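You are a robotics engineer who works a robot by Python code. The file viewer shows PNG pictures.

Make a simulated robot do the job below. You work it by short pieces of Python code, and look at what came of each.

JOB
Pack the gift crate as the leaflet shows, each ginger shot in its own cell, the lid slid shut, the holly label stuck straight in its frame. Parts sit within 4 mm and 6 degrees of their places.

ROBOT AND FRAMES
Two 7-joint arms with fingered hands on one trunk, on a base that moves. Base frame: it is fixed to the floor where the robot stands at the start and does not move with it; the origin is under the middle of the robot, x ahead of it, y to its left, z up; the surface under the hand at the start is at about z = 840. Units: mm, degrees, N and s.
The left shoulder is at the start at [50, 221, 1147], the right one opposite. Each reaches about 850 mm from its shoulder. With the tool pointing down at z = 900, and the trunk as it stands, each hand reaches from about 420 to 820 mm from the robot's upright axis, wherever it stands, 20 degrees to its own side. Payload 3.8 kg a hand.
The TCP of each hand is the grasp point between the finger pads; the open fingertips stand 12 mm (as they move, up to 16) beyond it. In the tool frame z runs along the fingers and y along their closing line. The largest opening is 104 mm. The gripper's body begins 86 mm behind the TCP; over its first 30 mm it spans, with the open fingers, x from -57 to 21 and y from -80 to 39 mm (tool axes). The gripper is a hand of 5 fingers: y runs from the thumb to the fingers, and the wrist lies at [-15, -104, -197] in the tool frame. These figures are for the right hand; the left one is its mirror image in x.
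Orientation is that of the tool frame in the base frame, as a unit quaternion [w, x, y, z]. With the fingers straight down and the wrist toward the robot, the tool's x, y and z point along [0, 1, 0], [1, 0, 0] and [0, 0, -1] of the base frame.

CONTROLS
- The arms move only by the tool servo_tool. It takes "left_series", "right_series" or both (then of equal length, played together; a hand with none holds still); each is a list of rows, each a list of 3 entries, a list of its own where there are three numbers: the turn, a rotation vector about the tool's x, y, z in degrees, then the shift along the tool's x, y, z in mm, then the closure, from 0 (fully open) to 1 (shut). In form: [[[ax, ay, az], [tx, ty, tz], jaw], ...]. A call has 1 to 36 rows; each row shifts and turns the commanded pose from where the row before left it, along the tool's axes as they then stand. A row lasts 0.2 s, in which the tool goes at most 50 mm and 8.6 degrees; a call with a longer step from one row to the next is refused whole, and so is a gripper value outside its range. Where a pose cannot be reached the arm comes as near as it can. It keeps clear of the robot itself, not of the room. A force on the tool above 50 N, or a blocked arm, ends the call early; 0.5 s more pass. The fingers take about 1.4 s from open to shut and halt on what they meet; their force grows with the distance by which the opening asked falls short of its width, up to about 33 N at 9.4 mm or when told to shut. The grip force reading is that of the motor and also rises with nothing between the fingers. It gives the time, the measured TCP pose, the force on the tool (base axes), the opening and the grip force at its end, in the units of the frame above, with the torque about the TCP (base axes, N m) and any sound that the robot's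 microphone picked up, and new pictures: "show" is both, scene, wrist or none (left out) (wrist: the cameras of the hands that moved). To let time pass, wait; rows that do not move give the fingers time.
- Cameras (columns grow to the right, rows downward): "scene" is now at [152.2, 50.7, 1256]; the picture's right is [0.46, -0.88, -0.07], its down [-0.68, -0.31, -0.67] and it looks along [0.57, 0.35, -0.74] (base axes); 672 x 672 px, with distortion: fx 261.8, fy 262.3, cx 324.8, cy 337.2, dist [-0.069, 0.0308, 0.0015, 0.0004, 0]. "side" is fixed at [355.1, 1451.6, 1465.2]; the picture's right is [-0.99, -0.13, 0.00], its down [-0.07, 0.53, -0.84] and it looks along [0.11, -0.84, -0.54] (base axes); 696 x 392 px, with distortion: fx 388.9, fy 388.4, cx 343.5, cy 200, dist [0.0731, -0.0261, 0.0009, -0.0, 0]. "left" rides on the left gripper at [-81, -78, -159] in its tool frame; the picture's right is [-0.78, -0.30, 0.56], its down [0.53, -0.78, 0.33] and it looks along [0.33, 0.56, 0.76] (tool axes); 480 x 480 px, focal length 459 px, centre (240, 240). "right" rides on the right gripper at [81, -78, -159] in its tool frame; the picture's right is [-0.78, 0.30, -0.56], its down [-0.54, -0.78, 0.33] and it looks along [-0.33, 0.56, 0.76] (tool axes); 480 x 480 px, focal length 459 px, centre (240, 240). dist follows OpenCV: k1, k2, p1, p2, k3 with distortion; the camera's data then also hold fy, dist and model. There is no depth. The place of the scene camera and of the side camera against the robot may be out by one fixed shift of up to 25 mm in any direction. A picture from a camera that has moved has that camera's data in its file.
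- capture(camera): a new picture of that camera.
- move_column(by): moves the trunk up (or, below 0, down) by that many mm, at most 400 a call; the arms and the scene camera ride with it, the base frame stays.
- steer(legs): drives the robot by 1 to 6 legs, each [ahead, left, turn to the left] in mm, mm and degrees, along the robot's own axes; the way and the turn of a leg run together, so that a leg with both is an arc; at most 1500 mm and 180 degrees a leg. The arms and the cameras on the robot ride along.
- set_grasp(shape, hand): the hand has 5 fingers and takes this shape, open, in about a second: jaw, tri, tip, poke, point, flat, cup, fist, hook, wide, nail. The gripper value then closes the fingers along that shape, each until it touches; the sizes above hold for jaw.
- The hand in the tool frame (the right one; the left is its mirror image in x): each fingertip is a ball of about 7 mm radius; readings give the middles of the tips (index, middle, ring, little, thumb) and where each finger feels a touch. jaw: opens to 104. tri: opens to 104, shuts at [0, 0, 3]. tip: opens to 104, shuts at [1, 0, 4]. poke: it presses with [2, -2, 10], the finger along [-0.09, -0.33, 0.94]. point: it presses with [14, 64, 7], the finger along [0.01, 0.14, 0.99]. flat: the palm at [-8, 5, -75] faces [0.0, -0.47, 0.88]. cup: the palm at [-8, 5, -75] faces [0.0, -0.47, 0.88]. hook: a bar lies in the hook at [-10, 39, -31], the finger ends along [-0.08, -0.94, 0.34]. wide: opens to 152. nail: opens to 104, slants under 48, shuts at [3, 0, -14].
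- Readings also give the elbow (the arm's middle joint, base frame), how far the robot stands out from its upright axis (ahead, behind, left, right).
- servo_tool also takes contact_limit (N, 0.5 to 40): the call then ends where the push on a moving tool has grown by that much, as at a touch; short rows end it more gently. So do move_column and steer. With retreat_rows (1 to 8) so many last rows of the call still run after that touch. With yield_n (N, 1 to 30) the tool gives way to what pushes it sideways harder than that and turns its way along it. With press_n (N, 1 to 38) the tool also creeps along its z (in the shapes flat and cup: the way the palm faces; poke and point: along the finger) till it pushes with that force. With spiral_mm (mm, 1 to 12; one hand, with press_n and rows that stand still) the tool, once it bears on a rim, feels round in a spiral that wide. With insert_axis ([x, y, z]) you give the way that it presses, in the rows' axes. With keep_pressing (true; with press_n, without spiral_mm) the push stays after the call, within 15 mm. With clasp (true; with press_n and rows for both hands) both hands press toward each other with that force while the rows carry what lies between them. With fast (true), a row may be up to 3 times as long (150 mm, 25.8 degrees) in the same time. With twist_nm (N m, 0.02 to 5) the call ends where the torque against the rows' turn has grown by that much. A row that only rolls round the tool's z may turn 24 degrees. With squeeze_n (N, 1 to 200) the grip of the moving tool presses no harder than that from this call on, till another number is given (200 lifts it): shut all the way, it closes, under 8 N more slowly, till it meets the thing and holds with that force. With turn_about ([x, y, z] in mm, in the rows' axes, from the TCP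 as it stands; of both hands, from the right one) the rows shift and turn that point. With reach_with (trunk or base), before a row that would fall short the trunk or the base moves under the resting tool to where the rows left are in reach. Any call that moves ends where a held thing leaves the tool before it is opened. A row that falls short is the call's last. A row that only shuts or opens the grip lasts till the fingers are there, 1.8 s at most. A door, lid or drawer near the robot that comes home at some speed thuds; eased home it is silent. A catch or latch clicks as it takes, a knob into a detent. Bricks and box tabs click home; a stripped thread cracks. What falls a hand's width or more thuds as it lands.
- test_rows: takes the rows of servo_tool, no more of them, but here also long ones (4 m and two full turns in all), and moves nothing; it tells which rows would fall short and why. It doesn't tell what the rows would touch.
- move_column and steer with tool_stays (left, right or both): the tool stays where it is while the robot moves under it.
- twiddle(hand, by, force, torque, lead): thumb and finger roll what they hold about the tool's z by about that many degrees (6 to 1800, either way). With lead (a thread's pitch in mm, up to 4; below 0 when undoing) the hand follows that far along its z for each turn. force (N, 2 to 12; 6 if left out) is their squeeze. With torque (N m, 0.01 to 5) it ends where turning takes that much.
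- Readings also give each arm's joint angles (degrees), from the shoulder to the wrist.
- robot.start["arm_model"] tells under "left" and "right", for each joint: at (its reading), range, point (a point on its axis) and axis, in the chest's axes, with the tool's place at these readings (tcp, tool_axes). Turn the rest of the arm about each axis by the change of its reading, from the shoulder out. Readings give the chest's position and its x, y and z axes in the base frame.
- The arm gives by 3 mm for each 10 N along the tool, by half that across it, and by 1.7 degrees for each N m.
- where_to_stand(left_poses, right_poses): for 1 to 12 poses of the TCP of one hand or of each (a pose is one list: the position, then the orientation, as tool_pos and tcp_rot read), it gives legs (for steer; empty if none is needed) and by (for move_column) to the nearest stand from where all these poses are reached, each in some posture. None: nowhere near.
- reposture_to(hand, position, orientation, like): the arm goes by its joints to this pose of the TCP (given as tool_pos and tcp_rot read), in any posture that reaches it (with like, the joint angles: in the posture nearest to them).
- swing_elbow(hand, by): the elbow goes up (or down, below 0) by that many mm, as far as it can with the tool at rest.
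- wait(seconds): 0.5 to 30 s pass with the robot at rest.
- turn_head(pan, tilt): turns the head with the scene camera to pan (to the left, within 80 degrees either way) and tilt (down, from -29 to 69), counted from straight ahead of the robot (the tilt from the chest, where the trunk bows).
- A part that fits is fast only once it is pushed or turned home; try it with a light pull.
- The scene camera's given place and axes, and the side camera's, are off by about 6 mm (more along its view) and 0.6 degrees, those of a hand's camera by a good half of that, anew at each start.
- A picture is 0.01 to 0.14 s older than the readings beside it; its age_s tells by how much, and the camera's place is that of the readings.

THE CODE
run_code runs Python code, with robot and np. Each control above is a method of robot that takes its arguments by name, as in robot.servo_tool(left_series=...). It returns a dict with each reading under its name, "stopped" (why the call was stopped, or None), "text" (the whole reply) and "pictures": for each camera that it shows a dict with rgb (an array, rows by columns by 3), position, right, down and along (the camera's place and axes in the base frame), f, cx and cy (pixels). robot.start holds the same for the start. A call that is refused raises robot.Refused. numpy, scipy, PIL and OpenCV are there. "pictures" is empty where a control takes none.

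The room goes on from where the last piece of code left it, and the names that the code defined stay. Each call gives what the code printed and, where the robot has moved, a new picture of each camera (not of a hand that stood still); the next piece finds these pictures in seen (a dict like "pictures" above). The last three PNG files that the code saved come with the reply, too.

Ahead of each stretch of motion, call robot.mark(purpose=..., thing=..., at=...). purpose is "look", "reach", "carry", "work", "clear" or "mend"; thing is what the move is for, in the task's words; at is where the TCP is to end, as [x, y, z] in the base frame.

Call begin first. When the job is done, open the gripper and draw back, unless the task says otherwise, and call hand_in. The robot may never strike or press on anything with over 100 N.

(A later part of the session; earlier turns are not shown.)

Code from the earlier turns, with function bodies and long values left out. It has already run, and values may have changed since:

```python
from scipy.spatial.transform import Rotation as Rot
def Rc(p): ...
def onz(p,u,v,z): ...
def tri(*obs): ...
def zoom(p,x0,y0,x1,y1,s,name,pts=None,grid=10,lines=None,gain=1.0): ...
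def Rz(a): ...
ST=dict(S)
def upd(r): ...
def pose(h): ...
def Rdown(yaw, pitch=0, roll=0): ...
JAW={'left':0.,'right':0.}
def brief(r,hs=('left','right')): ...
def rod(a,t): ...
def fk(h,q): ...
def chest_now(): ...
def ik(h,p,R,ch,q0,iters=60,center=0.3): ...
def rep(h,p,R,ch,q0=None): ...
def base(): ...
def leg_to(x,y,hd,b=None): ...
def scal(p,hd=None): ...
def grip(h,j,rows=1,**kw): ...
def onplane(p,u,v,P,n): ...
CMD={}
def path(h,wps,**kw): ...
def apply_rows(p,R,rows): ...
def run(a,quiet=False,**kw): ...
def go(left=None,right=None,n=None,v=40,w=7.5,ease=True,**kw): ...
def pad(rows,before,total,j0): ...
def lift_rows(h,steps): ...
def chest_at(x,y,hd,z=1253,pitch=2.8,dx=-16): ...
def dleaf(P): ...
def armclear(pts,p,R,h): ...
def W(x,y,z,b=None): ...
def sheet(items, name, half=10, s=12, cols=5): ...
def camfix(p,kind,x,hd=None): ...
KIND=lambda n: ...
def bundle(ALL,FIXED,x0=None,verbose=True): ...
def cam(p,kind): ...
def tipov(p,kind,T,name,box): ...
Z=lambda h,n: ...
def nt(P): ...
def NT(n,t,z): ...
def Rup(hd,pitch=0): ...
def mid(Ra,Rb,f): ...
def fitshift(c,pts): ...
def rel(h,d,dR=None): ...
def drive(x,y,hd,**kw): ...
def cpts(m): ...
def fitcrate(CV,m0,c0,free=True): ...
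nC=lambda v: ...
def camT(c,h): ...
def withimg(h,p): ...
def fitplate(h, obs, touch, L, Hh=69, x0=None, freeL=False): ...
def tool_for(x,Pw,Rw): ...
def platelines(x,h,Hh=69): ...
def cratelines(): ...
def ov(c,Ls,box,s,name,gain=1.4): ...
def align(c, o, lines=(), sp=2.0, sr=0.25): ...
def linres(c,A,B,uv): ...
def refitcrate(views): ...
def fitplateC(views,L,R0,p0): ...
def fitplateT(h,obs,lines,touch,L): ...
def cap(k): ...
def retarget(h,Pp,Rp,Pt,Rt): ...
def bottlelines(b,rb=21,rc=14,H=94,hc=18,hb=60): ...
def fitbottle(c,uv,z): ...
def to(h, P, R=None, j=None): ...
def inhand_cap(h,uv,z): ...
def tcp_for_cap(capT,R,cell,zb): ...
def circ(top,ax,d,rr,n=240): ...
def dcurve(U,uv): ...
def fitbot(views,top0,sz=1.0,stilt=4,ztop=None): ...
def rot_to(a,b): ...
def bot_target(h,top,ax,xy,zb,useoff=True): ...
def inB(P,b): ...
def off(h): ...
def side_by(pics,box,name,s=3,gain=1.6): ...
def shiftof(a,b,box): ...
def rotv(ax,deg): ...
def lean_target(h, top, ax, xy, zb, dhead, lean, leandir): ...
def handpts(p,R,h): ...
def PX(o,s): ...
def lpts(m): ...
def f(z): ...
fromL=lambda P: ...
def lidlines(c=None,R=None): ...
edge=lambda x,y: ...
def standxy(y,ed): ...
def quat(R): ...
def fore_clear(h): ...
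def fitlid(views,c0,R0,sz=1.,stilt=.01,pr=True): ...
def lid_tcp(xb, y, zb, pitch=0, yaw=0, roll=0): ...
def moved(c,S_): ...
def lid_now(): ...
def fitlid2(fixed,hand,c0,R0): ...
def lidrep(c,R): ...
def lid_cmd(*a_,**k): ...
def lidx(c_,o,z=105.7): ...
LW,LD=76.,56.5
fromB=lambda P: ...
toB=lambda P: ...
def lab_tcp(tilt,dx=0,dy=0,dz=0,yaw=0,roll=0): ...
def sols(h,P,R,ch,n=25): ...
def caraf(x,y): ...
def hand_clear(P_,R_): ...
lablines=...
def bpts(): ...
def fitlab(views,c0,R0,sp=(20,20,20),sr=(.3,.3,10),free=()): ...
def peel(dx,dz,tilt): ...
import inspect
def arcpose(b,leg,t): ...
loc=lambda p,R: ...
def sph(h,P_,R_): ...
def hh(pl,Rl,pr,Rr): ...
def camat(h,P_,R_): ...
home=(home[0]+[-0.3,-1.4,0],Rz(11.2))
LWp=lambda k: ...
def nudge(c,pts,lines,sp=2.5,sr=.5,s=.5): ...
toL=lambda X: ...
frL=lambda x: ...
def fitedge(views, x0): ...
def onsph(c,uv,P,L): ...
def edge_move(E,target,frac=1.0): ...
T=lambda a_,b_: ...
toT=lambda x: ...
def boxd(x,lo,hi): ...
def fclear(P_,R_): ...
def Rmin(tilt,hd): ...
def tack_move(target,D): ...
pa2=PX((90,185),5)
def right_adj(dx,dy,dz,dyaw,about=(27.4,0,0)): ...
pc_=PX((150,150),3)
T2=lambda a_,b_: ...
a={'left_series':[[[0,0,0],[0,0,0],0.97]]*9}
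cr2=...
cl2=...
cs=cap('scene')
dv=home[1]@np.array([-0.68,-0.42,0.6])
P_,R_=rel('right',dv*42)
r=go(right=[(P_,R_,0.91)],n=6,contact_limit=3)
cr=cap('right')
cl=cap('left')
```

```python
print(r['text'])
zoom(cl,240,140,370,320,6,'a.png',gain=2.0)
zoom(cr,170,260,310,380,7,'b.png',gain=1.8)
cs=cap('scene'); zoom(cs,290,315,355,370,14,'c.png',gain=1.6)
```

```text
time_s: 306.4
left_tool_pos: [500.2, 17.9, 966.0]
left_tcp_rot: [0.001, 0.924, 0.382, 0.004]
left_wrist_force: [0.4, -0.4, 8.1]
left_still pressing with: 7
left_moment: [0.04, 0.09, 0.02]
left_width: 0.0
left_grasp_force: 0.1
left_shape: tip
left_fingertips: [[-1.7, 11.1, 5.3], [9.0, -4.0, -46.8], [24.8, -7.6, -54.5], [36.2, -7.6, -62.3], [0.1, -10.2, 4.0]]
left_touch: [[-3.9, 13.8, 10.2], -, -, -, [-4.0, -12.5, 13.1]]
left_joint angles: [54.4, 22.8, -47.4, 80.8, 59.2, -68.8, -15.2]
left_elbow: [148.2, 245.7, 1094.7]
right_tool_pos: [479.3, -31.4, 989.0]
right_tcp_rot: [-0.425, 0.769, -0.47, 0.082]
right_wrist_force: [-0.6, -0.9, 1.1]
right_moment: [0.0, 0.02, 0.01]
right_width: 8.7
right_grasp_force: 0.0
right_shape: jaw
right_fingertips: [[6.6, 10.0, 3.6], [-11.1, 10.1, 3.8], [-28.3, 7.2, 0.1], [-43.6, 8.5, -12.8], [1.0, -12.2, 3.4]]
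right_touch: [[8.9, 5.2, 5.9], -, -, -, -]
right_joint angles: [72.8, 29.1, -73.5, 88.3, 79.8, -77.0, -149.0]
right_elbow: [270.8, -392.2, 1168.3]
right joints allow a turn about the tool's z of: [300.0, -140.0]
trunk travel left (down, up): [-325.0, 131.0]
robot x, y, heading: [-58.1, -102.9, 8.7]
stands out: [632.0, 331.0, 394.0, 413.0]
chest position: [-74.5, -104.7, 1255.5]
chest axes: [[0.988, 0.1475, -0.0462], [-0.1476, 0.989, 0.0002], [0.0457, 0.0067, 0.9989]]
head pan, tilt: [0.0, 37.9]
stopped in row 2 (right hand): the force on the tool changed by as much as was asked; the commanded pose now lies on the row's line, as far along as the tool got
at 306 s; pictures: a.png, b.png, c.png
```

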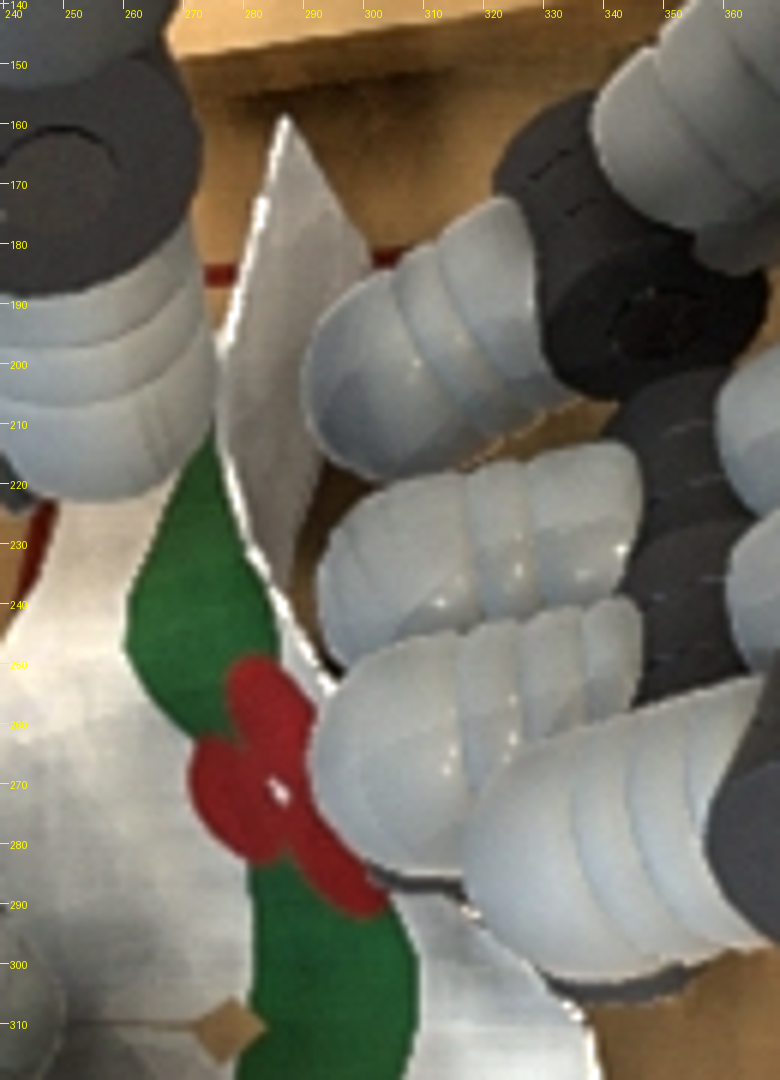

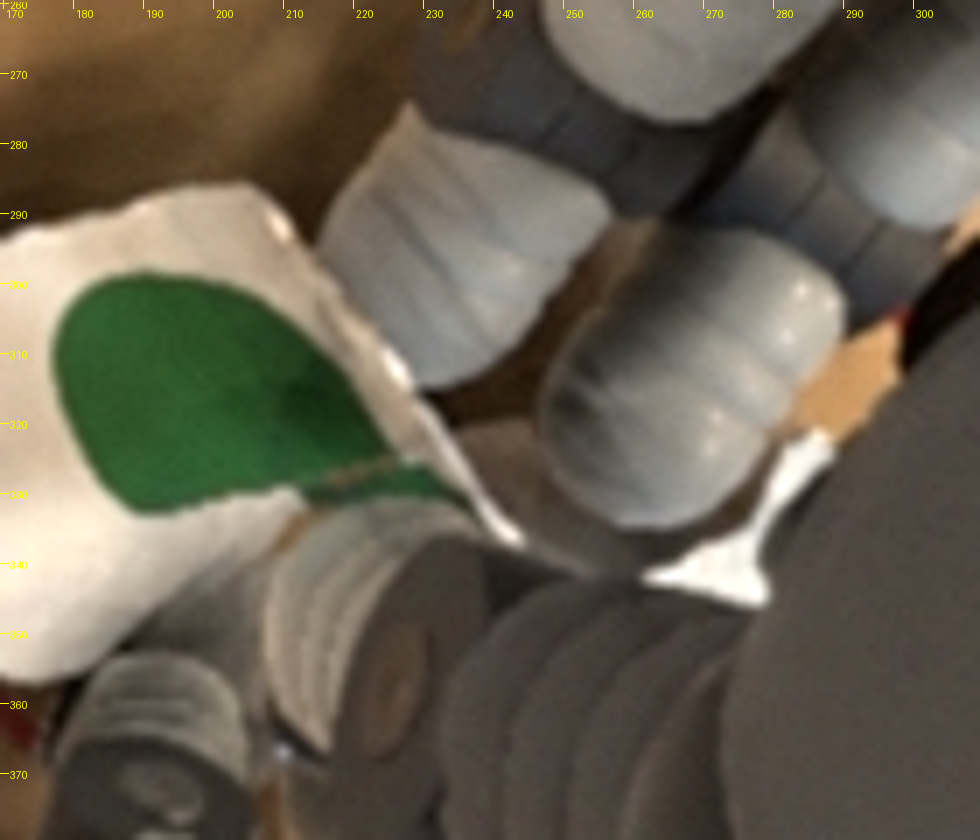

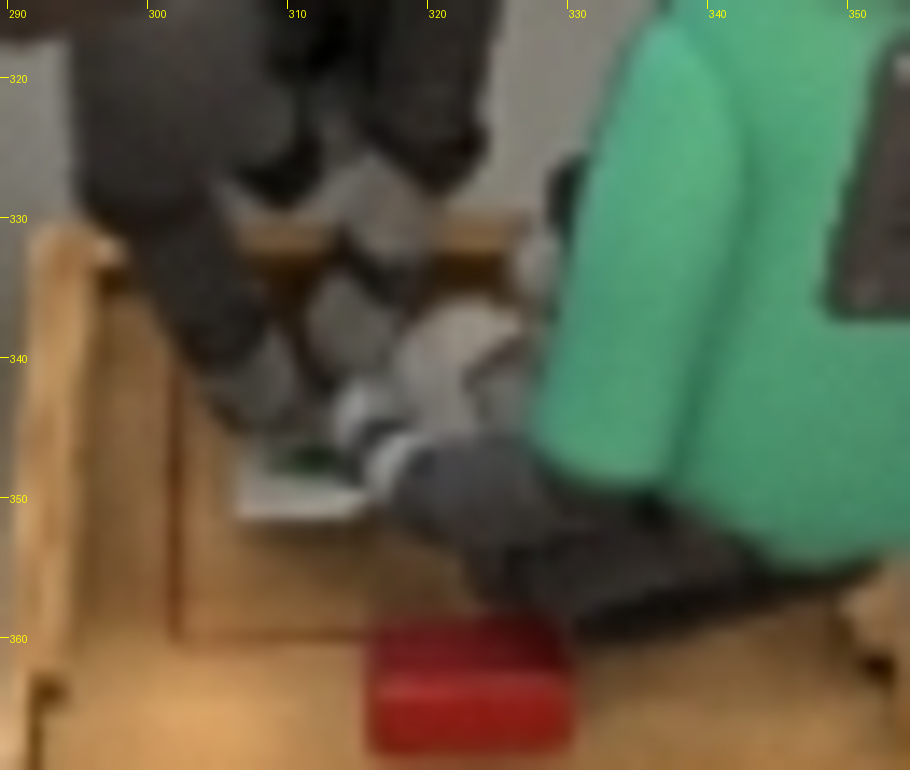

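```python
Pa,R_=rel('right',home[1]@np.array([2,-2,8.])); Pb,_=rel('right',home[1]@np.array([-18,-16,27.]))
r=go(right=[(Pa,R_,0.76),(Pb,R_,0.7)],n=8,contact_limit=6)
print([l for l in r['text'].split('\n') if 'press' in l or 'touch' in l or 'heard' in l or 'fingertips' in l])
cr=cap('right'); cl=cap('left')
zoom(cr,0,140,300,420,3.4,'a.png',gain=1.5)
zoom(cl,150,120,480,450,3,'b.png',gain=1.5)
```

```text
t 309.4 stopped None base [-58.1, -102.9, 8.7] chest [-74.4, -104.4, 1255.5]
right [465.6, -49.6, 1014.4] yaw -163.2 z [0.525, 0.577, -0.626] F [0.3, 0.0, -0.6] w 30.6 g 0.1 q [73.7, 33.5, -71.5, 94.7, 81.5, -79.8, -147.0] el [265.5, -417.9, 1177.8]
   left_still pressing with 7
   left_touch [None, None, None, None, [-3.6, -6.9, 9.6]]
   right_touch [[7.8, 17.0, 6.0], None, None, None, None]
   right joints allow a turn about the tool's z of [310.0, -140.0]
['left_still pressing with: 7', 'left_fingertips: [[-1.7, 4.8, 3.2], [8.8, -3.1, -52.5], [24.7, -5.0, -60.9], [36.8, -7.2, -66.9], [-0.2, -6.9, 1.2]]', 'left_touch: [-, -, -, -, [-3.6, -6.9, 9.6]]', 'right_fingertips: [[5.4, 22.5, 4.8], [-10.5, 23.0, 3.5], [-28.2, 23.2, 0.0], [-42.7, 24.9, -12.6], [-0.8, -23.3, 3.0]]', 'right_touch: [[7.8, 17.0, 6.0], -, -, -, -]']
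at 309 s; pictures: scene, right, left, side, a.png, b.png
```

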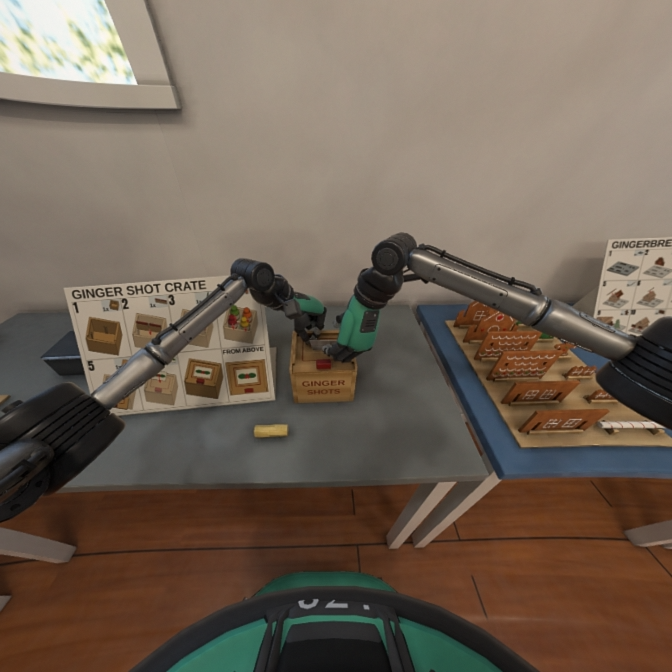

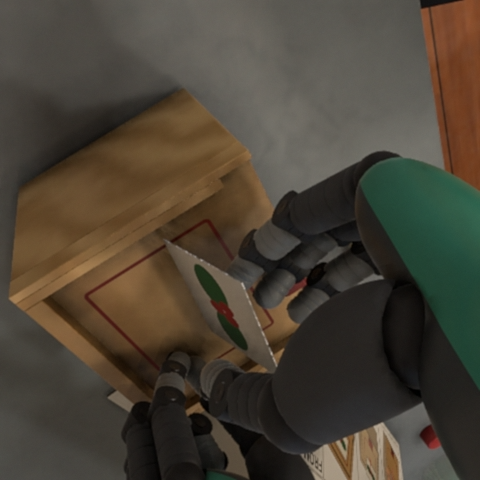

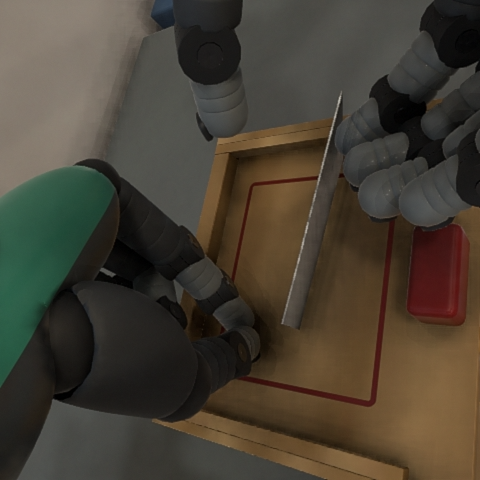

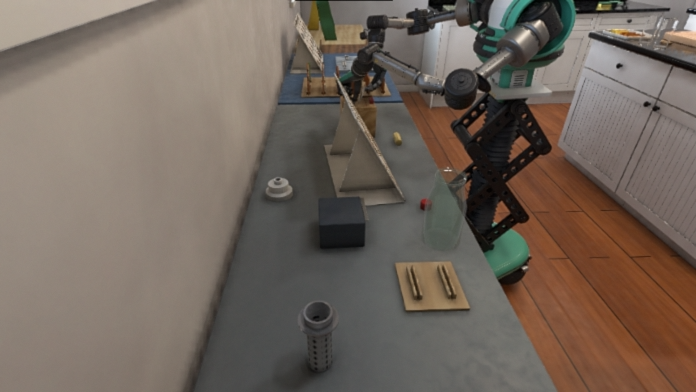

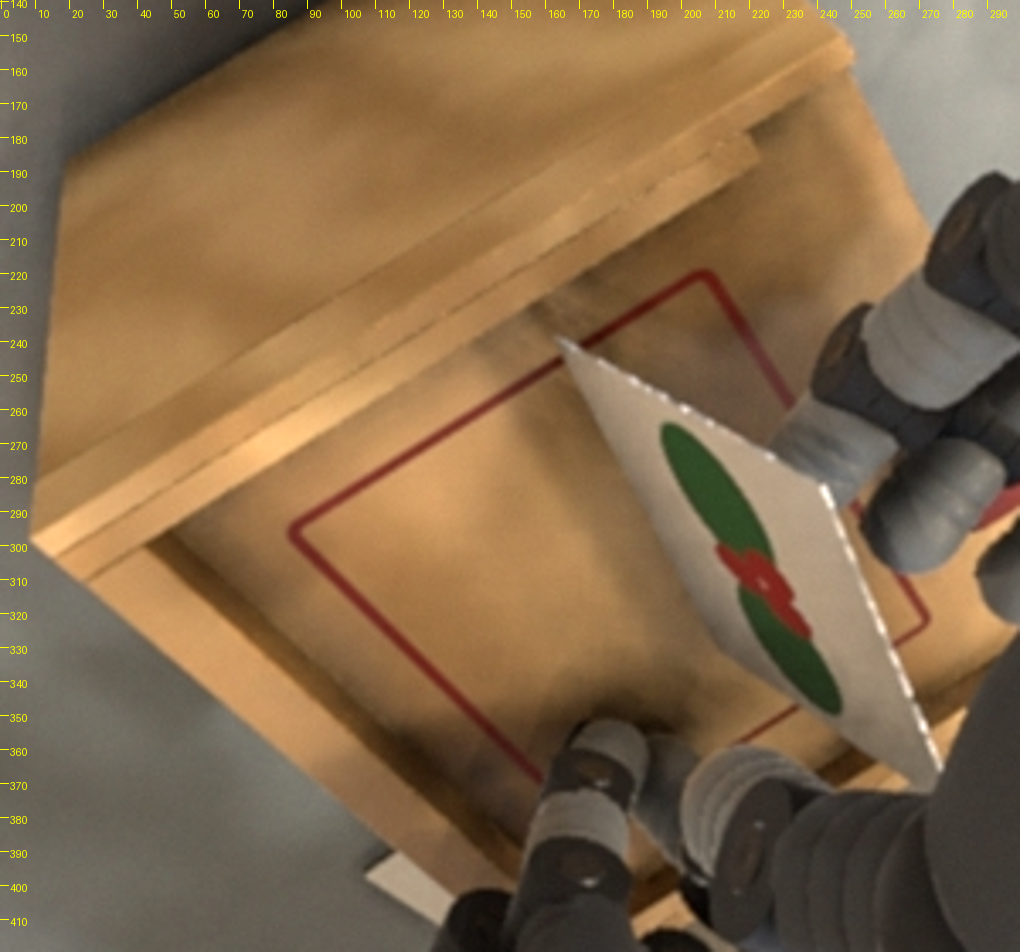

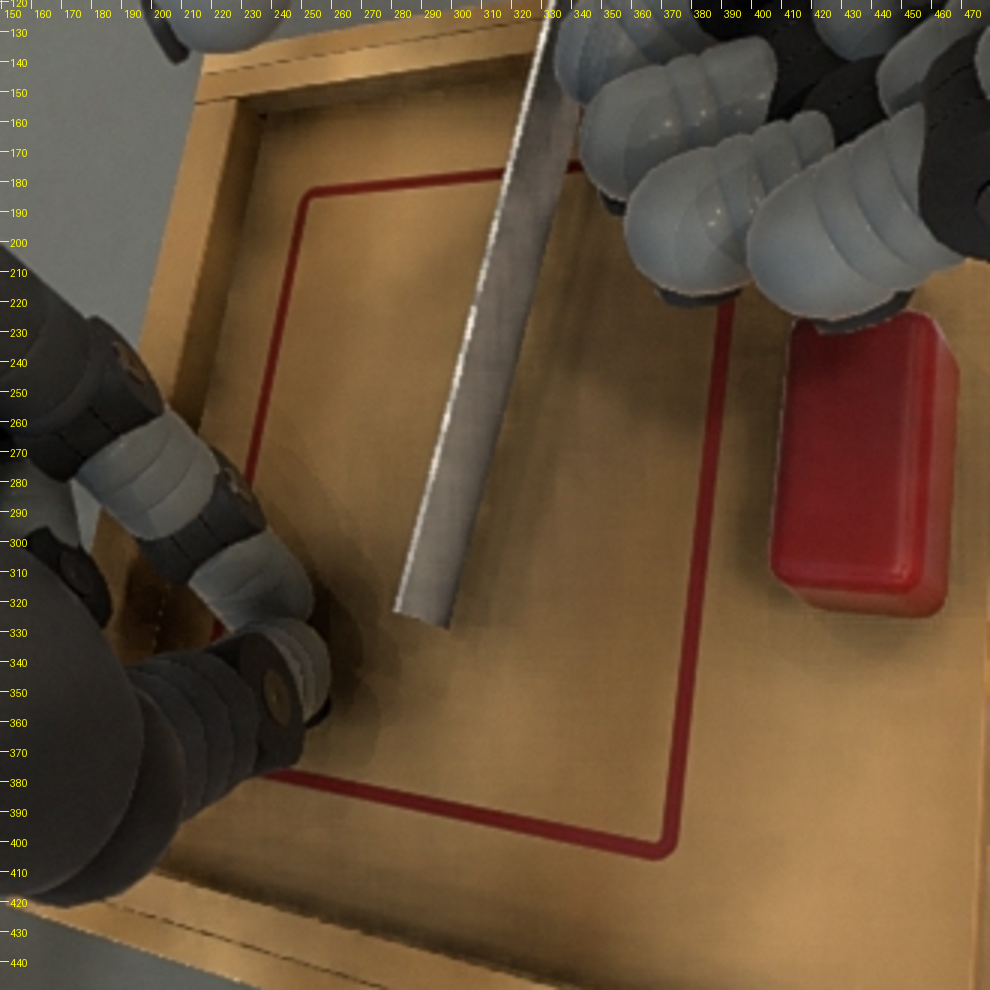

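```python
pd_=PX((0,140),3.4); pe_=PX((150,120),3)
cr2=nudge(cr,{'fFR':pd_(707,272),'fBR':pd_(291,532),'fFL':pd_(928,620)},[('fBR','fBL',pd_(540,778)),('fBL','fFL',pd_(760,731))])
cl2=nudge(cl,{'fFL':pe_(668,856),'fBR':pe_(305,194)},[('fFR','fFL',pe_(726,310)),('fBL','fBR',pe_(249,470)),('fBL','fFL',pe_(280,777)),('fBR','fFR',pe_(490,176))])
zoom(cl,270,70,400,340,4,'a.png',gain=2.0)
zoom(cr,150,225,310,385,6.2,'b.png',gain=1.7)
p,R=pose('right'); print(toL(p),[toL(p+R@np.array(t)).round(1) for t in ST['right_fingertips']],'touch',toL(p+R@np.array(ST['right_touch'][0])))
print(toL(pose('left')[0]))
X,e=tri((cr2,*pd_(720,650)),(cl2,*pe_(449,629))); print('BL',toL(X),e)
X,e=tri((cr2,*pd_(935,790)),(cl2,*pe_(394,611))); print('FL',toL(X),e)
X,e=tri((cr2,*pd_(826,484)),(cl2,342,91)); print('FR',toL(X),e)
```

```text
nudge [ 2.13  0.44 -1.05 -0.06  0.24 -0.03] res [-0.66 -0.03  0.11  0.03  0.66  0.96  0.4   0.73]
nudge [-0.14 -0.29 -1.77 -0.03 -0.02 -0.05] res [ 0.09  0.23 -0.32  0.36  0.15  0.1   0.62 -0.04]
[-24.66 -33.52  62.2 ] [array([-34.9, -37.6,  41.3]), array([-42.1, -24.2,  46.1]), array([-51.2, -10.2,  52.9]), array([-65.7,  -3.3,  63.5]), array([ -7.3, -29.9,  77.6])] touch [-29.48 -38.77  43.9 ]
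[21.68 26.52 11.7 ]
BL [-2.81 22.64  0.  ] [0.2, 0.2]
FL [-22.69  27.34  46.23] [0.8, 0.8]
FR [-34.95 -46.38  54.45] [0.1, 0.1]
at 309 s; pictures: a.png, b.png
```

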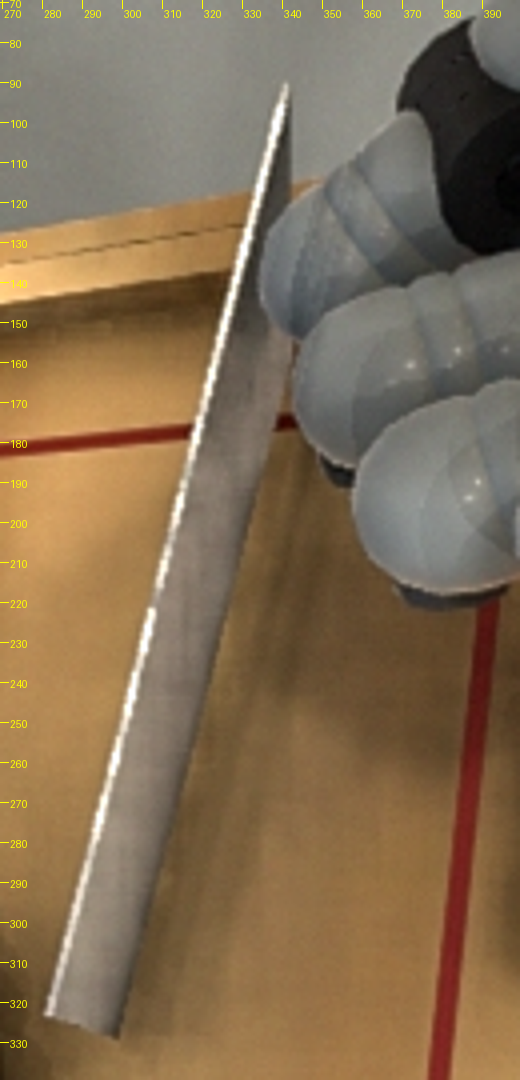

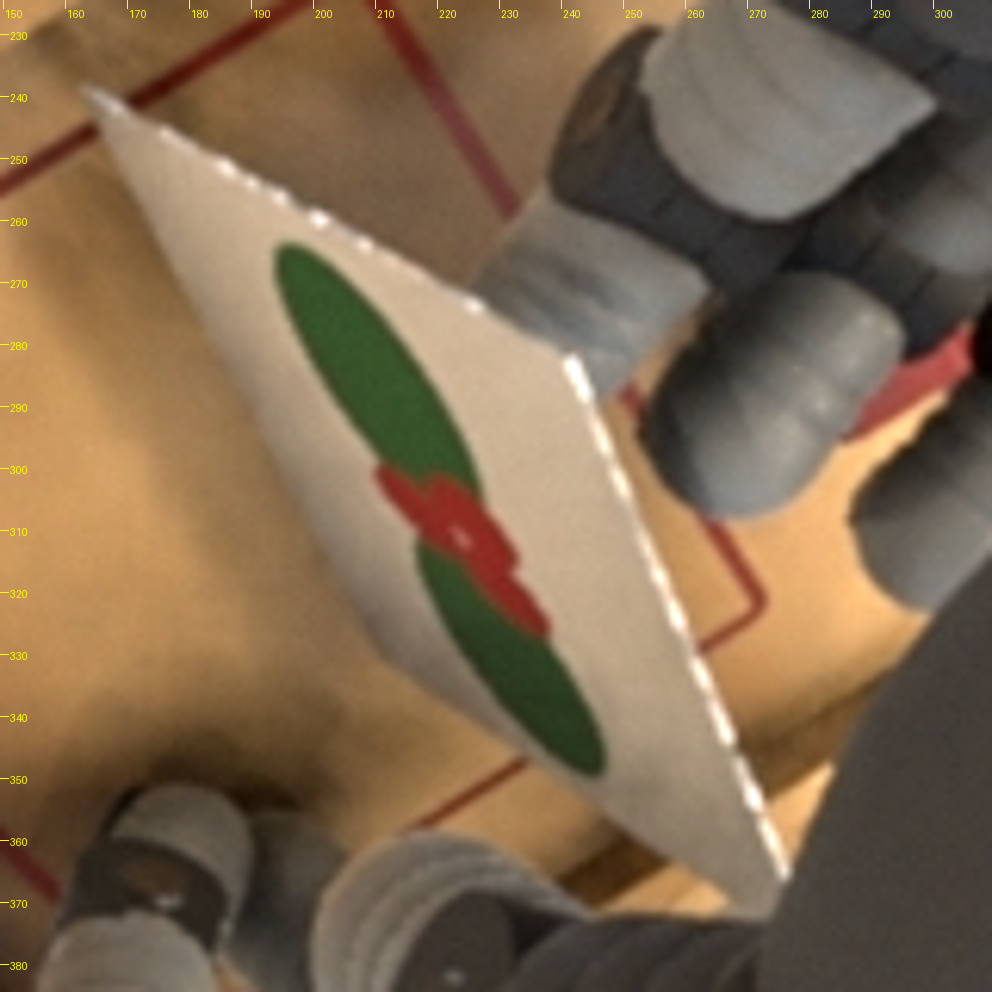

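```python
ch=chest_now(); ql=np.array(ST['left_joint angles'])
pr_,Rr_=pose('right')
for yw in (-35,-45,-55):
  for pt in (15,22,30):
    R_=Rdown(yw,pt,0); out=[]
    for x in ([5,55,90],[19,27,10],[0,15,10],[0,-25,10]):
        P_=frL(x); X_,r_=sph('left',P_,R_); q,e,mg,pts=ik('left',P_,R_,ch,ql,iters=40)
        out.append((round((dleaf(X_)-r_).min()),round(mg),round(e)))
    c_=camat('left',frL([19,27,10]),R_)
    print(yw,pt,out,'cam',toL(c_['position']).round(),'finger',(R_@np.array([.09,-.33,.94])).round(2))
```

```text
-35 15 [(50, 41, 0), (47, 50, 0), (65, 46, 0), (95, 49, 0)] cam [ -23. -177.   24.] finger [-0.01  0.12 -0.99]
-35 22 [(49, 38, 0), (42, 48, 0), (61, 43, 0), (90, 46, 0)] cam [ -24. -175.   38.] finger [ 0.09  0.05 -1.  ]
-35 30 [(48, 36, 0), (38, 46, 0), (58, 42, 0), (86, 44, 0)] cam [ -28. -171.   54.] finger [ 0.2  -0.03 -0.98]
-45 15 [(57, 46, 0), (40, 53, 0), (60, 51, 0), (85, 49, 0)] cam [ -57. -166.   24.] finger [ 0.01  0.12 -0.99]
-45 22 [(55, 44, 0), (37, 53, 0), (57, 49, 0), (78, 50, 0)] cam [ -59. -164.   38.] finger [ 0.1   0.03 -1.  ]
-45 30 [(54, 42, 0), (32, 53, 0), (51, 48, 0), (71, 50, 0)] cam [ -62. -160.   54.] finger [ 0.19 -0.07 -0.98]
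-55 15 [(59, 52, 0), (30, 51, 0), (50, 52, 0), (73, 47, 0)] cam [ -90. -150.   24.] finger [ 0.03  0.11 -0.99]
-55 22 [(57, 51, 0), (25, 51, 0), (44, 52, 0), (66, 48, 0)] cam [ -91. -148.   38.] finger [ 0.1   0.01 -1.  ]
-55 30 [(54, 50, 0), (20, 50, 0), (39, 51, 0), (57, 48, 0)] cam [ -93. -143.   54.] finger [ 0.18 -0.1  -0.98]
at 309 s; pictures: none, as the robot has not moved
```

```python
robot.mark(purpose='mend',thing='holly label',at=frL([8,58,85]).round().tolist())
RL=Rdown(-45,20,0)
r=go(left=[(frL([24,32,40]),Rdown(-45,5,0),0.95),(frL([12,60,85]),RL,0.85)],v=22,w=5)
r=upd(robot.set_grasp(shape='poke',hand='left')); brief(r,['left']); JAW['left']=0; CMD.pop('left',None)
print(ST['left_fingertips'])
cr=cap('right'); cl=cap('left'); CAM0={'left':pose('left'),'right':pose('right')}
```

```text
t 310.9 stopped None base [-58.2, -102.9, 8.7] chest [-74.8, -103.9, 1254.4]
left [480.7, 49.9, 1034.2] yaw -44.9 z [0.24, -0.239, -0.941] F [0.4, 0.2, -0.3] w 14.5 g 0.0 q [43.1, 35.0, -34.3, 98.2, 69.2, -57.9, -19.6] el [89.0, 300.8, 1078.7]
   right_touch [[8.2, 17.8, 4.7], None, None, None, None]
   left joints allow a turn about the tool's z of [150.0, -120.0]
t 312.5 stopped None base [-58.1, -102.9, 8.7] chest [-74.7, -104.0, 1254.4]
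left [481.0, 49.9, 1033.8] yaw -44.9 z [0.239, -0.238, -0.941] F [-0.1, 0.0, 0.1] w 0.0 g 0.1 q [43.1, 34.9, -34.3, 98.1, 69.2, -57.9, -19.6] el [89.0, 300.8, 1078.7]
   right_touch [[8.2, 16.0, 5.0], None, None, None, None]
[[-1.6, 6.5, 5.6], [9.1, -3.3, -42.0], [25.6, -7.4, -49.1], [38.1, -8.8, -55.6], [-9.6, -0.2, -39.5]]
at 312 s; pictures: scene, left, side
```

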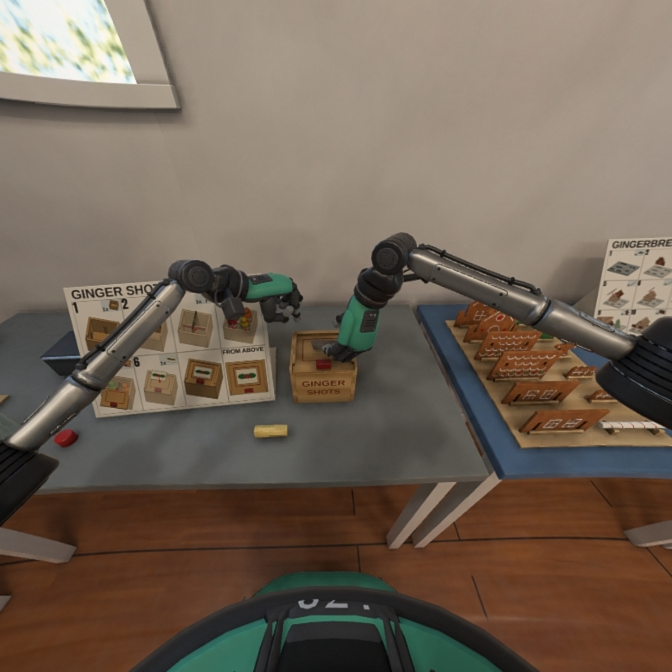

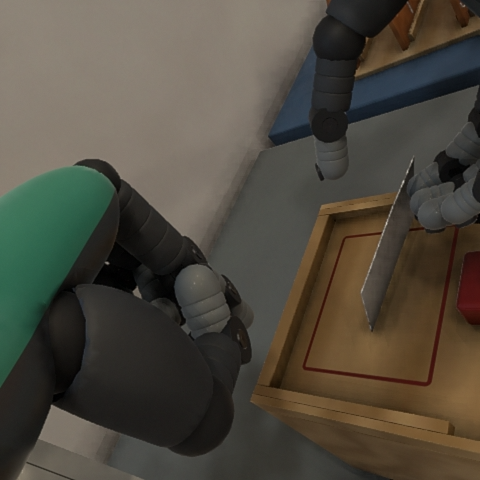

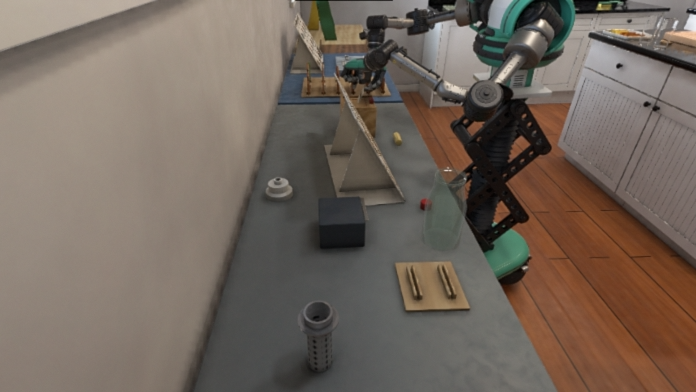

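```python
zoom(cl,290,145,480,400,4.2,'a.png',gain=1.7)
zoom(cr,70,200,310,400,4.2,'b.png',gain=1.6)
print(robot.capture(camera='left')['text'][:200]); print(ST['right_fingertips'])
```

```text
taken
[[6.1, 21.4, 3.9], [-10.5, 23.0, 3.5], [-28.2, 23.2, 0.0], [-42.7, 24.9, -12.6], [-0.8, -23.3, 3.0]]
at 312 s; pictures: a.png, b.png
```

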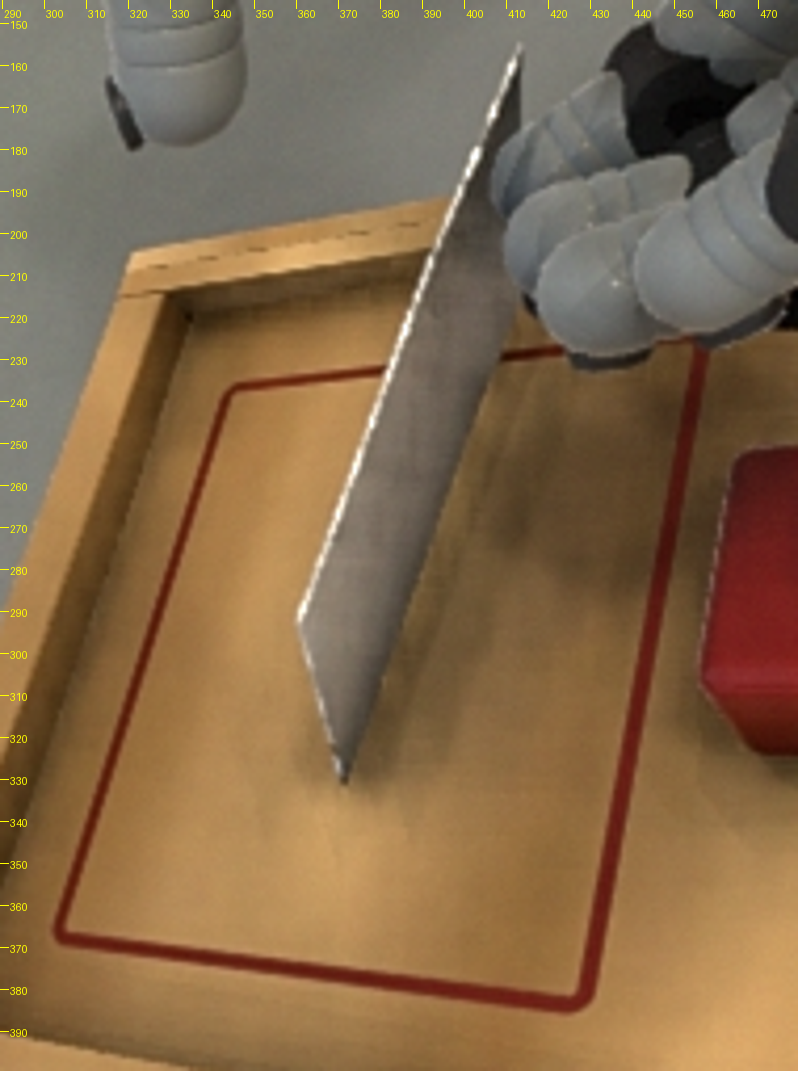

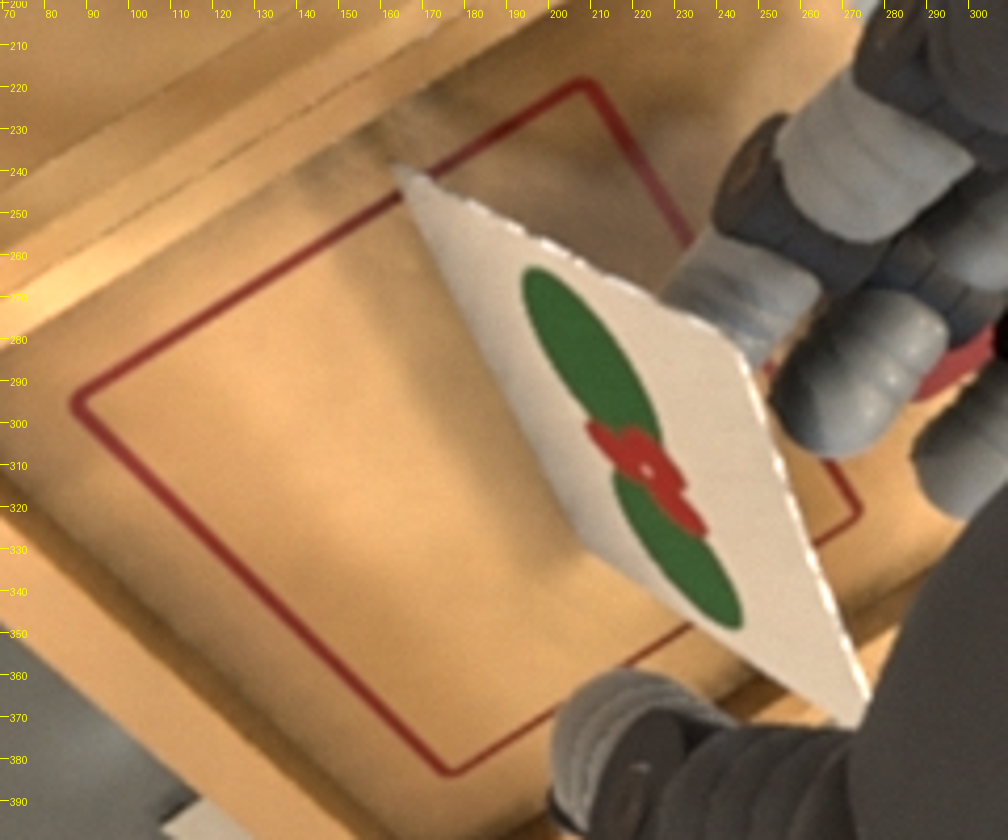

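```python
pf_=PX((290,145),4.2); pg_=PX((70,200),4.2)
cl2=nudge(cl,{'fBL':pf_(57,937),'fFL':pf_(583,1007),'fBR':pf_(232,388)},[('fFR','fFL',pf_(701,355))])
cr2=nudge(cr,{'fFR':pg_(587,80),'fBR':pg_(74,404),'fFL':pg_(861,514),'fBL':pg_(451,775)},[])
p,R=pose('right')
c0=frL([-18,-12,27]); R0=home[1]@Rz(-8)@Rot.from_euler('y',66,degrees=True).as_matrix()
cL,RLb=fitlab([(cr2,{'BR':pg_(390,160),'FR':pg_(742,345),'BL':pg_(586,548)},[('FR','FL',pg_(868,700)),('BL','FL',pg_(838,722))],.7),(cl2,{'FR':pf_(521,44),'FL':pf_(299,625),'BL':pf_(344,787)},[('BR','BL',pf_(500,360))],.7)],c0,R0,sr=(20,20,20))
print([toL(x).round(1) for x in lablines(cL,RLb)[0][:4]])
print('euler',Rot.from_matrix(home[1].T@RLb).as_euler('ZYX',degrees=True))
# camera-consistent hand pose
def hand_true(h,c,c2):
    p,R=pose(h); D=Rc(c2)@Rc(c).T; return np.array(c2['position'])+D@(p-np.array(c['position'])),D@R
pt_,Rt_=hand_true('right',cr,cr2); print('tcp',toL(p),toL(pt_))
tip=pt_+Rt_@np.array(ST['right_fingertips'][0]); print('tip in label',RLb.T@(tip-cL),'touch',RLb.T@(pt_+Rt_@np.array(ST['right_touch'][0])-cL))
BT2=(Rt_.T@(cL-pt_),Rt_.T@RLb); print(BT2)
print('vertex (-9.4,-19) in tool rel tip',Rt_.T@(cL+RLb@[-9.4,-19,0]-tip))
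```

```text
nudge [-1.1  -1.88 -1.7  -0.33  0.02  0.02] res [-0.04 -0.58  0.26 -0.13 -0.65  0.75  0.39]
nudge [ 1.27 -0.74 -0.98 -0.07  0.07  0.09] res [-0.33  0.47 -0.05 -0.59  0.26 -0.13  0.14  0.25]
label fit [0.34, -0.95, 0.74, -3.61, -0.97, -0.81] res [ 0.38 -0.12 -0.92  0.48 -0.29  0.06  0.58  0.73  0.47 -0.01 -0.51  0.19 -0.18 -0.32  0.04]
[array([-35.1, -47. ,  55.8]), array([-12.2, -53.9,   4.6]), array([-0.6, 21. , -0.3]), array([-23.5,  27.9,  50.9])]
euler [-16.69  64.95  -8.66]
tcp [-23.99 -34.27  62.6 ] [-22.94 -35.06  61.83]
tip in label [-15.78 -29.88  -4.37] touch [-15.98 -30.24   1.52]
(array([-8.22, 19.93, 34.78]), array([[ 0.51, -0.8 ,  0.33],
       [ 0.39, -0.12, -0.91],
       [ 0.77,  0.59,  0.25]]))
vertex (-9.4,-19) in tool rel tip [-3.99 -2.82 12.42]
at 312 s; pictures: none, as the robot has not moved
```

```python
def tipT(j): return np.array([6.8,7+52*(1-j),3.6])
RL_want=home[1]@Rot.from_euler('y',63,degrees=True).as_matrix()
Dw=RL_want@RLb.T; print('turn',np.degrees(Rot.from_matrix(home[1].T@Dw@home[1]).as_rotvec()))
tipL=RLb.T@(tip-cL)
c_new=frL([25.5,0.5,7])-RL_want@np.array([LD/2,0,0]); tip_new=c_new+RL_want@tipL
Rn=Dw@Rt_; pn=tip_new-Rn@tipT(0.86)
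pc,Rc_=CMD.get('right',pose('right'))
P1=pc+(pn-pt_); R1=Dw@Rc_
print(toL(pn),toL(tip_new),hh(*pose('left'),P1,R1))
Pm=pc+(P1-pc)*0.3+[0,0,7]; Rm=mid(Rc_,R1,0.3) if len(inspect.signature(mid).parameters)>2 else mid(Rc_,R1)
robot.mark(purpose='mend',thing='holly label',at=P1.round().tolist())
r=go(right=[(Pm,Rm,0.75),(P1,R1,0.86)],n=7)
print(ST['right_fingertips'])
cr=cap('right'); cl=cap('left')
zoom(cl,290,145,480,400,4.2,'a.png',gain=1.7)
zoom(cr,70,180,310,400,4.2,'b.png',gain=1.6)
```

```text
turn [ 3.48 -2.48  8.9 ]
[  5.07 -24.35  59.27] [  1.62 -29.38  44.25] 44.53407926463855
t 315.1 stopped None base [-58.1, -102.9, 8.7] chest [-74.7, -104.1, 1254.4]
right [490.5, -34.5, 1012.4] yaw -157.5 z [0.444, 0.692, -0.569] F [0.5, 0.3, 0.0] w 16.9 g 6.9 q [72.8, 30.5, -70.0, 86.0, 84.4, -77.5, -162.9] el [267.2, -402.6, 1172.0]
   right_touch [[8.2, 6.0, 4.4], None, None, None, None]
   right joints allow a turn about the tool's z of [220.0, -140.0]
[[6.1, 11.7, 3.4], [-9.8, 13.8, 2.6], [-29.0, 11.5, -0.2], [-41.7, 13.8, -11.8], [0.9, -8.1, 1.3]]
at 315 s; pictures: scene, right, side, a.png, b.png
```

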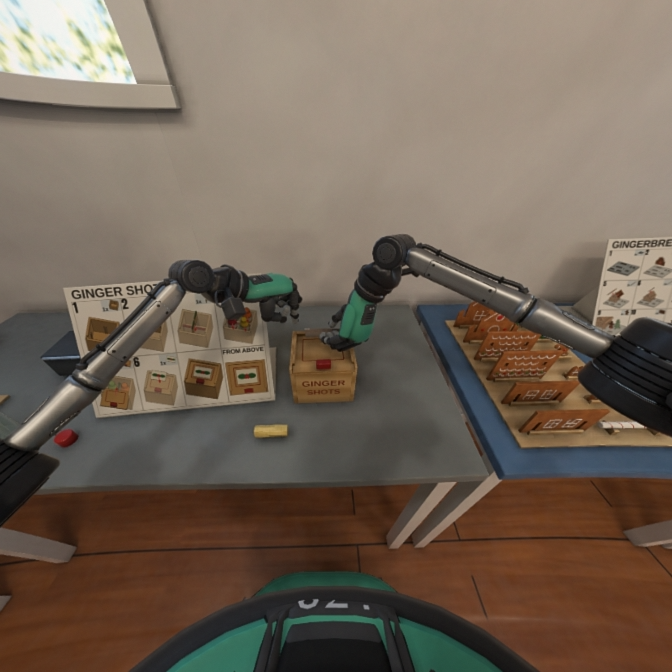

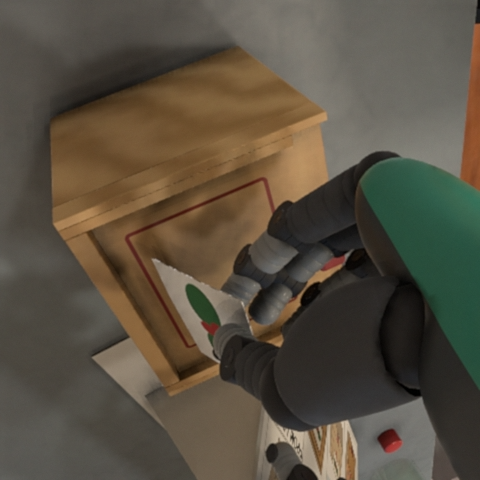

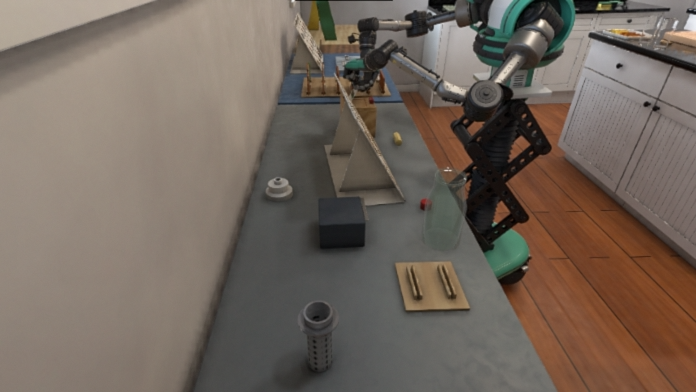

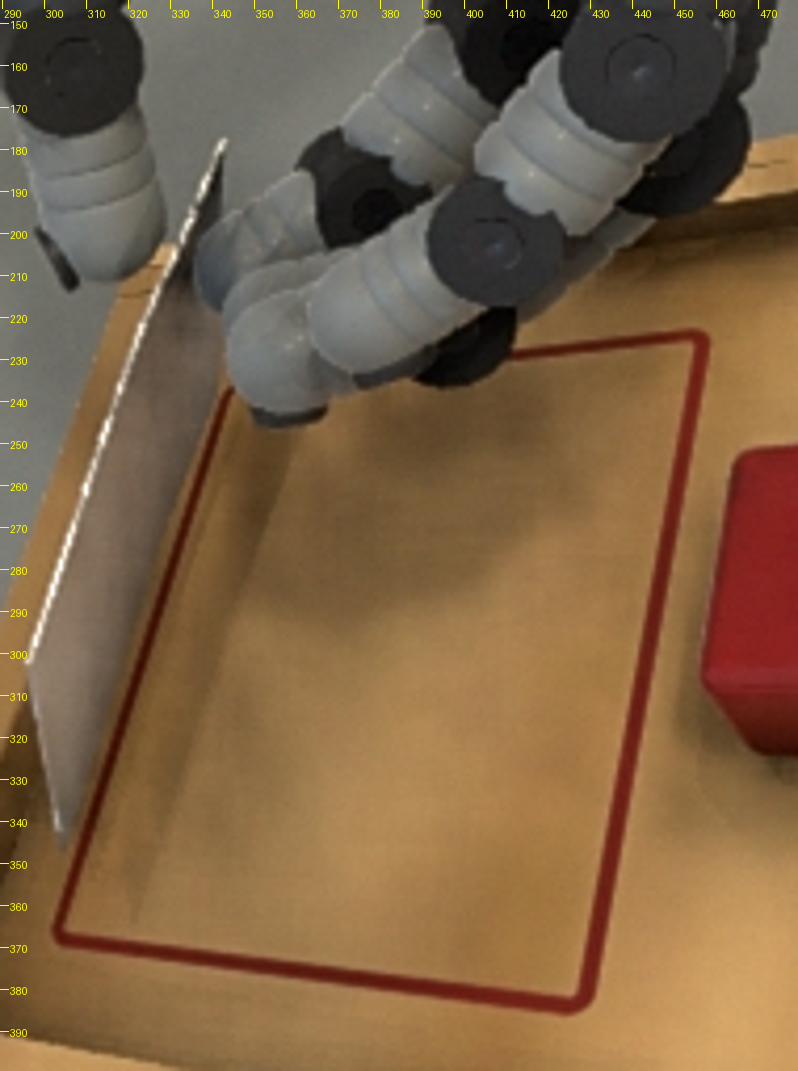

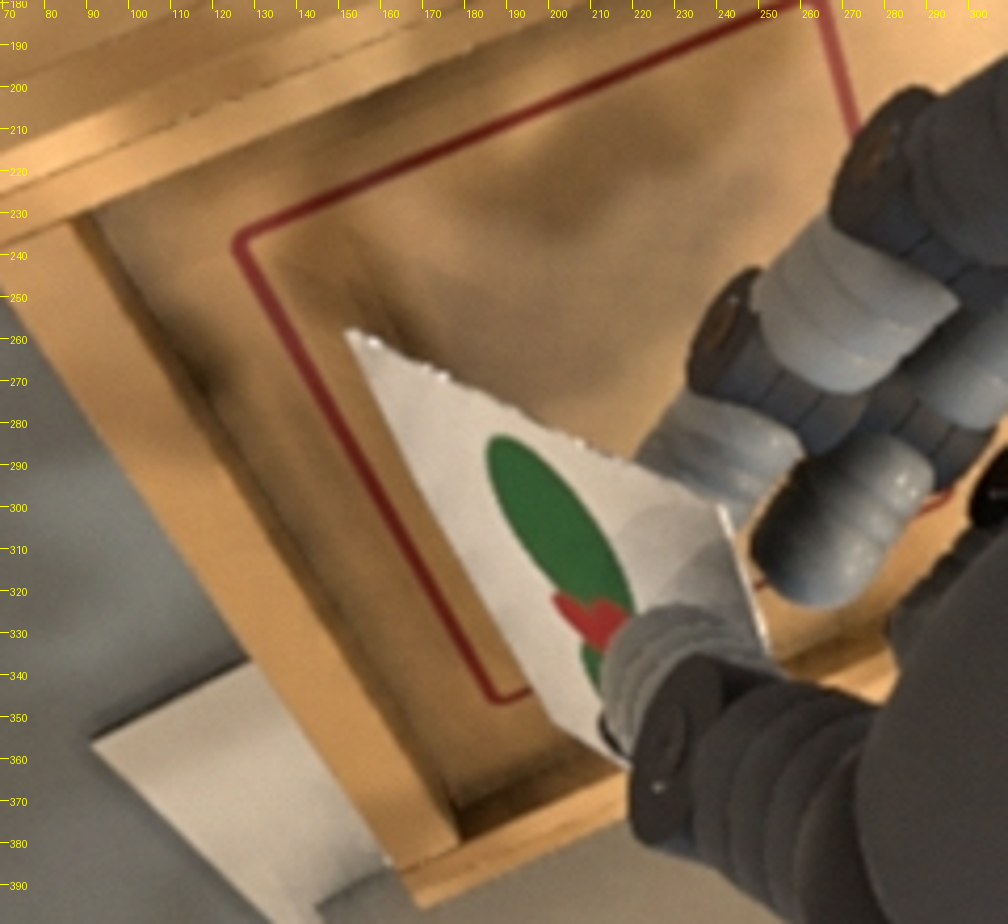

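```python
pg_=PX((70,180),4.2)
cl2=nudge(cl,{'fBL':pf_(57,937),'fFL':pf_(584,1007),'fFR':pf_(704,335)},[('fBR','fBL',pf_(226,400))])
cr2=nudge(cr,{'fBR':pg_(237,241),'fBL':pg_(496,701)},[('fBR','fFR',pg_(790,2)),('fFR','fFL',pg_(852,130))])
c0=frL([14,0,32]); R0=home[1]@Rot.from_euler('y',60,degrees=True).as_matrix()
cL,RLb=fitlab([(cr2,{'BR':pg_(344,327),'FR':pg_(724,503),'BL':pg_(552,721)},[('FR','FL',pg_(767,640)),('BL','FL',pg_(626,769))],.7),(cl2,{'FR':pf_(225,138),'FL':pf_(27,663),'BL':pf_(62,852)},[('BR','BL',pf_(222,370))],.7)],c0,R0,sr=(20,20,20))
print([toL(x).round(1) for x in lablines(cL,RLb)[0][:4]])
print('euler',Rot.from_matrix(home[1].T@RLb).as_euler('ZYX',degrees=True))
for n_,a_,b_ in [('FR',(724,503),(225,138)),('BL',(552,721),(62,852))]:
    X,e=tri((cr2,*pg_(*a_)),(cl2,*pf_(*b_))); print(n_,toL(X),e)
pt_,Rt_=hand_true('right',cr,cr2); print('tcp',toL(pose('right')[0]),toL(pt_))
tip=pt_+Rt_@np.array(ST['right_fingertips'][0]); print('tip',toL(tip),'in label',RLb.T@(tip-cL),'touch',RLb.T@(pt_+Rt_@np.array(ST['right_touch'][0])-cL))
print([toL(pt_+Rt_@np.array(t)).round(1) for t in ST['right_fingertips']]); print(home[1].T@Rt_)
```

```text
nudge [-1.11 -1.38 -1.78 -0.22  0.07  0.12] res [-0.24 -0.04  0.33 -0.32  0.02  0.45 -0.1 ]
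nudge [ 1.64 -0.78  0.45 -0.13  0.18  0.01] res [-0.61 -0.56  0.68  0.09 -0.5  -0.19]
label fit [0.35, 0.83, 4.28, 1.19, -0.54, -0.58] res [ 0.24 -0.05 -1.09  0.94 -0.92  0.14  1.36  0.2  -0.25 -0.21  0.85 -0.24 -0.78  0.18  1.27]
[array([ -0.3, -37.5,  59.8]), array([ 28.6, -36.9,  11.3]), array([29.3, 39. , 12.7]), array([ 0.4, 38.4, 61.3])]
euler [ 1.21 59.23  2.08]
FR [ -0.58 -37.5   59.76] [0.2, 0.2]
BL [28.94 39.01 12.84] [0.0, 0.0]
tcp [  2.7  -23.55  60.2 ] [  3.81 -24.23  61.15]
tip [  1.54 -28.5   48.41] in label [-17.37 -29.15  -4.41] touch [-17.38 -29.4    1.74]
[array([  1.5, -28.5,  48.4]), array([ -8.6, -16.6,  52.1]), array([-18.8,  -2.7,  61.4]), array([-33.5,   0.2,  70.1]), array([ 10.1, -23.2,  66.3])]
[[ 0.52 -0.63  0.57]
 [-0.79 -0.12  0.59]
 [-0.31 -0.76 -0.57]]
at 315 s; pictures: none, as the robot has not moved
```

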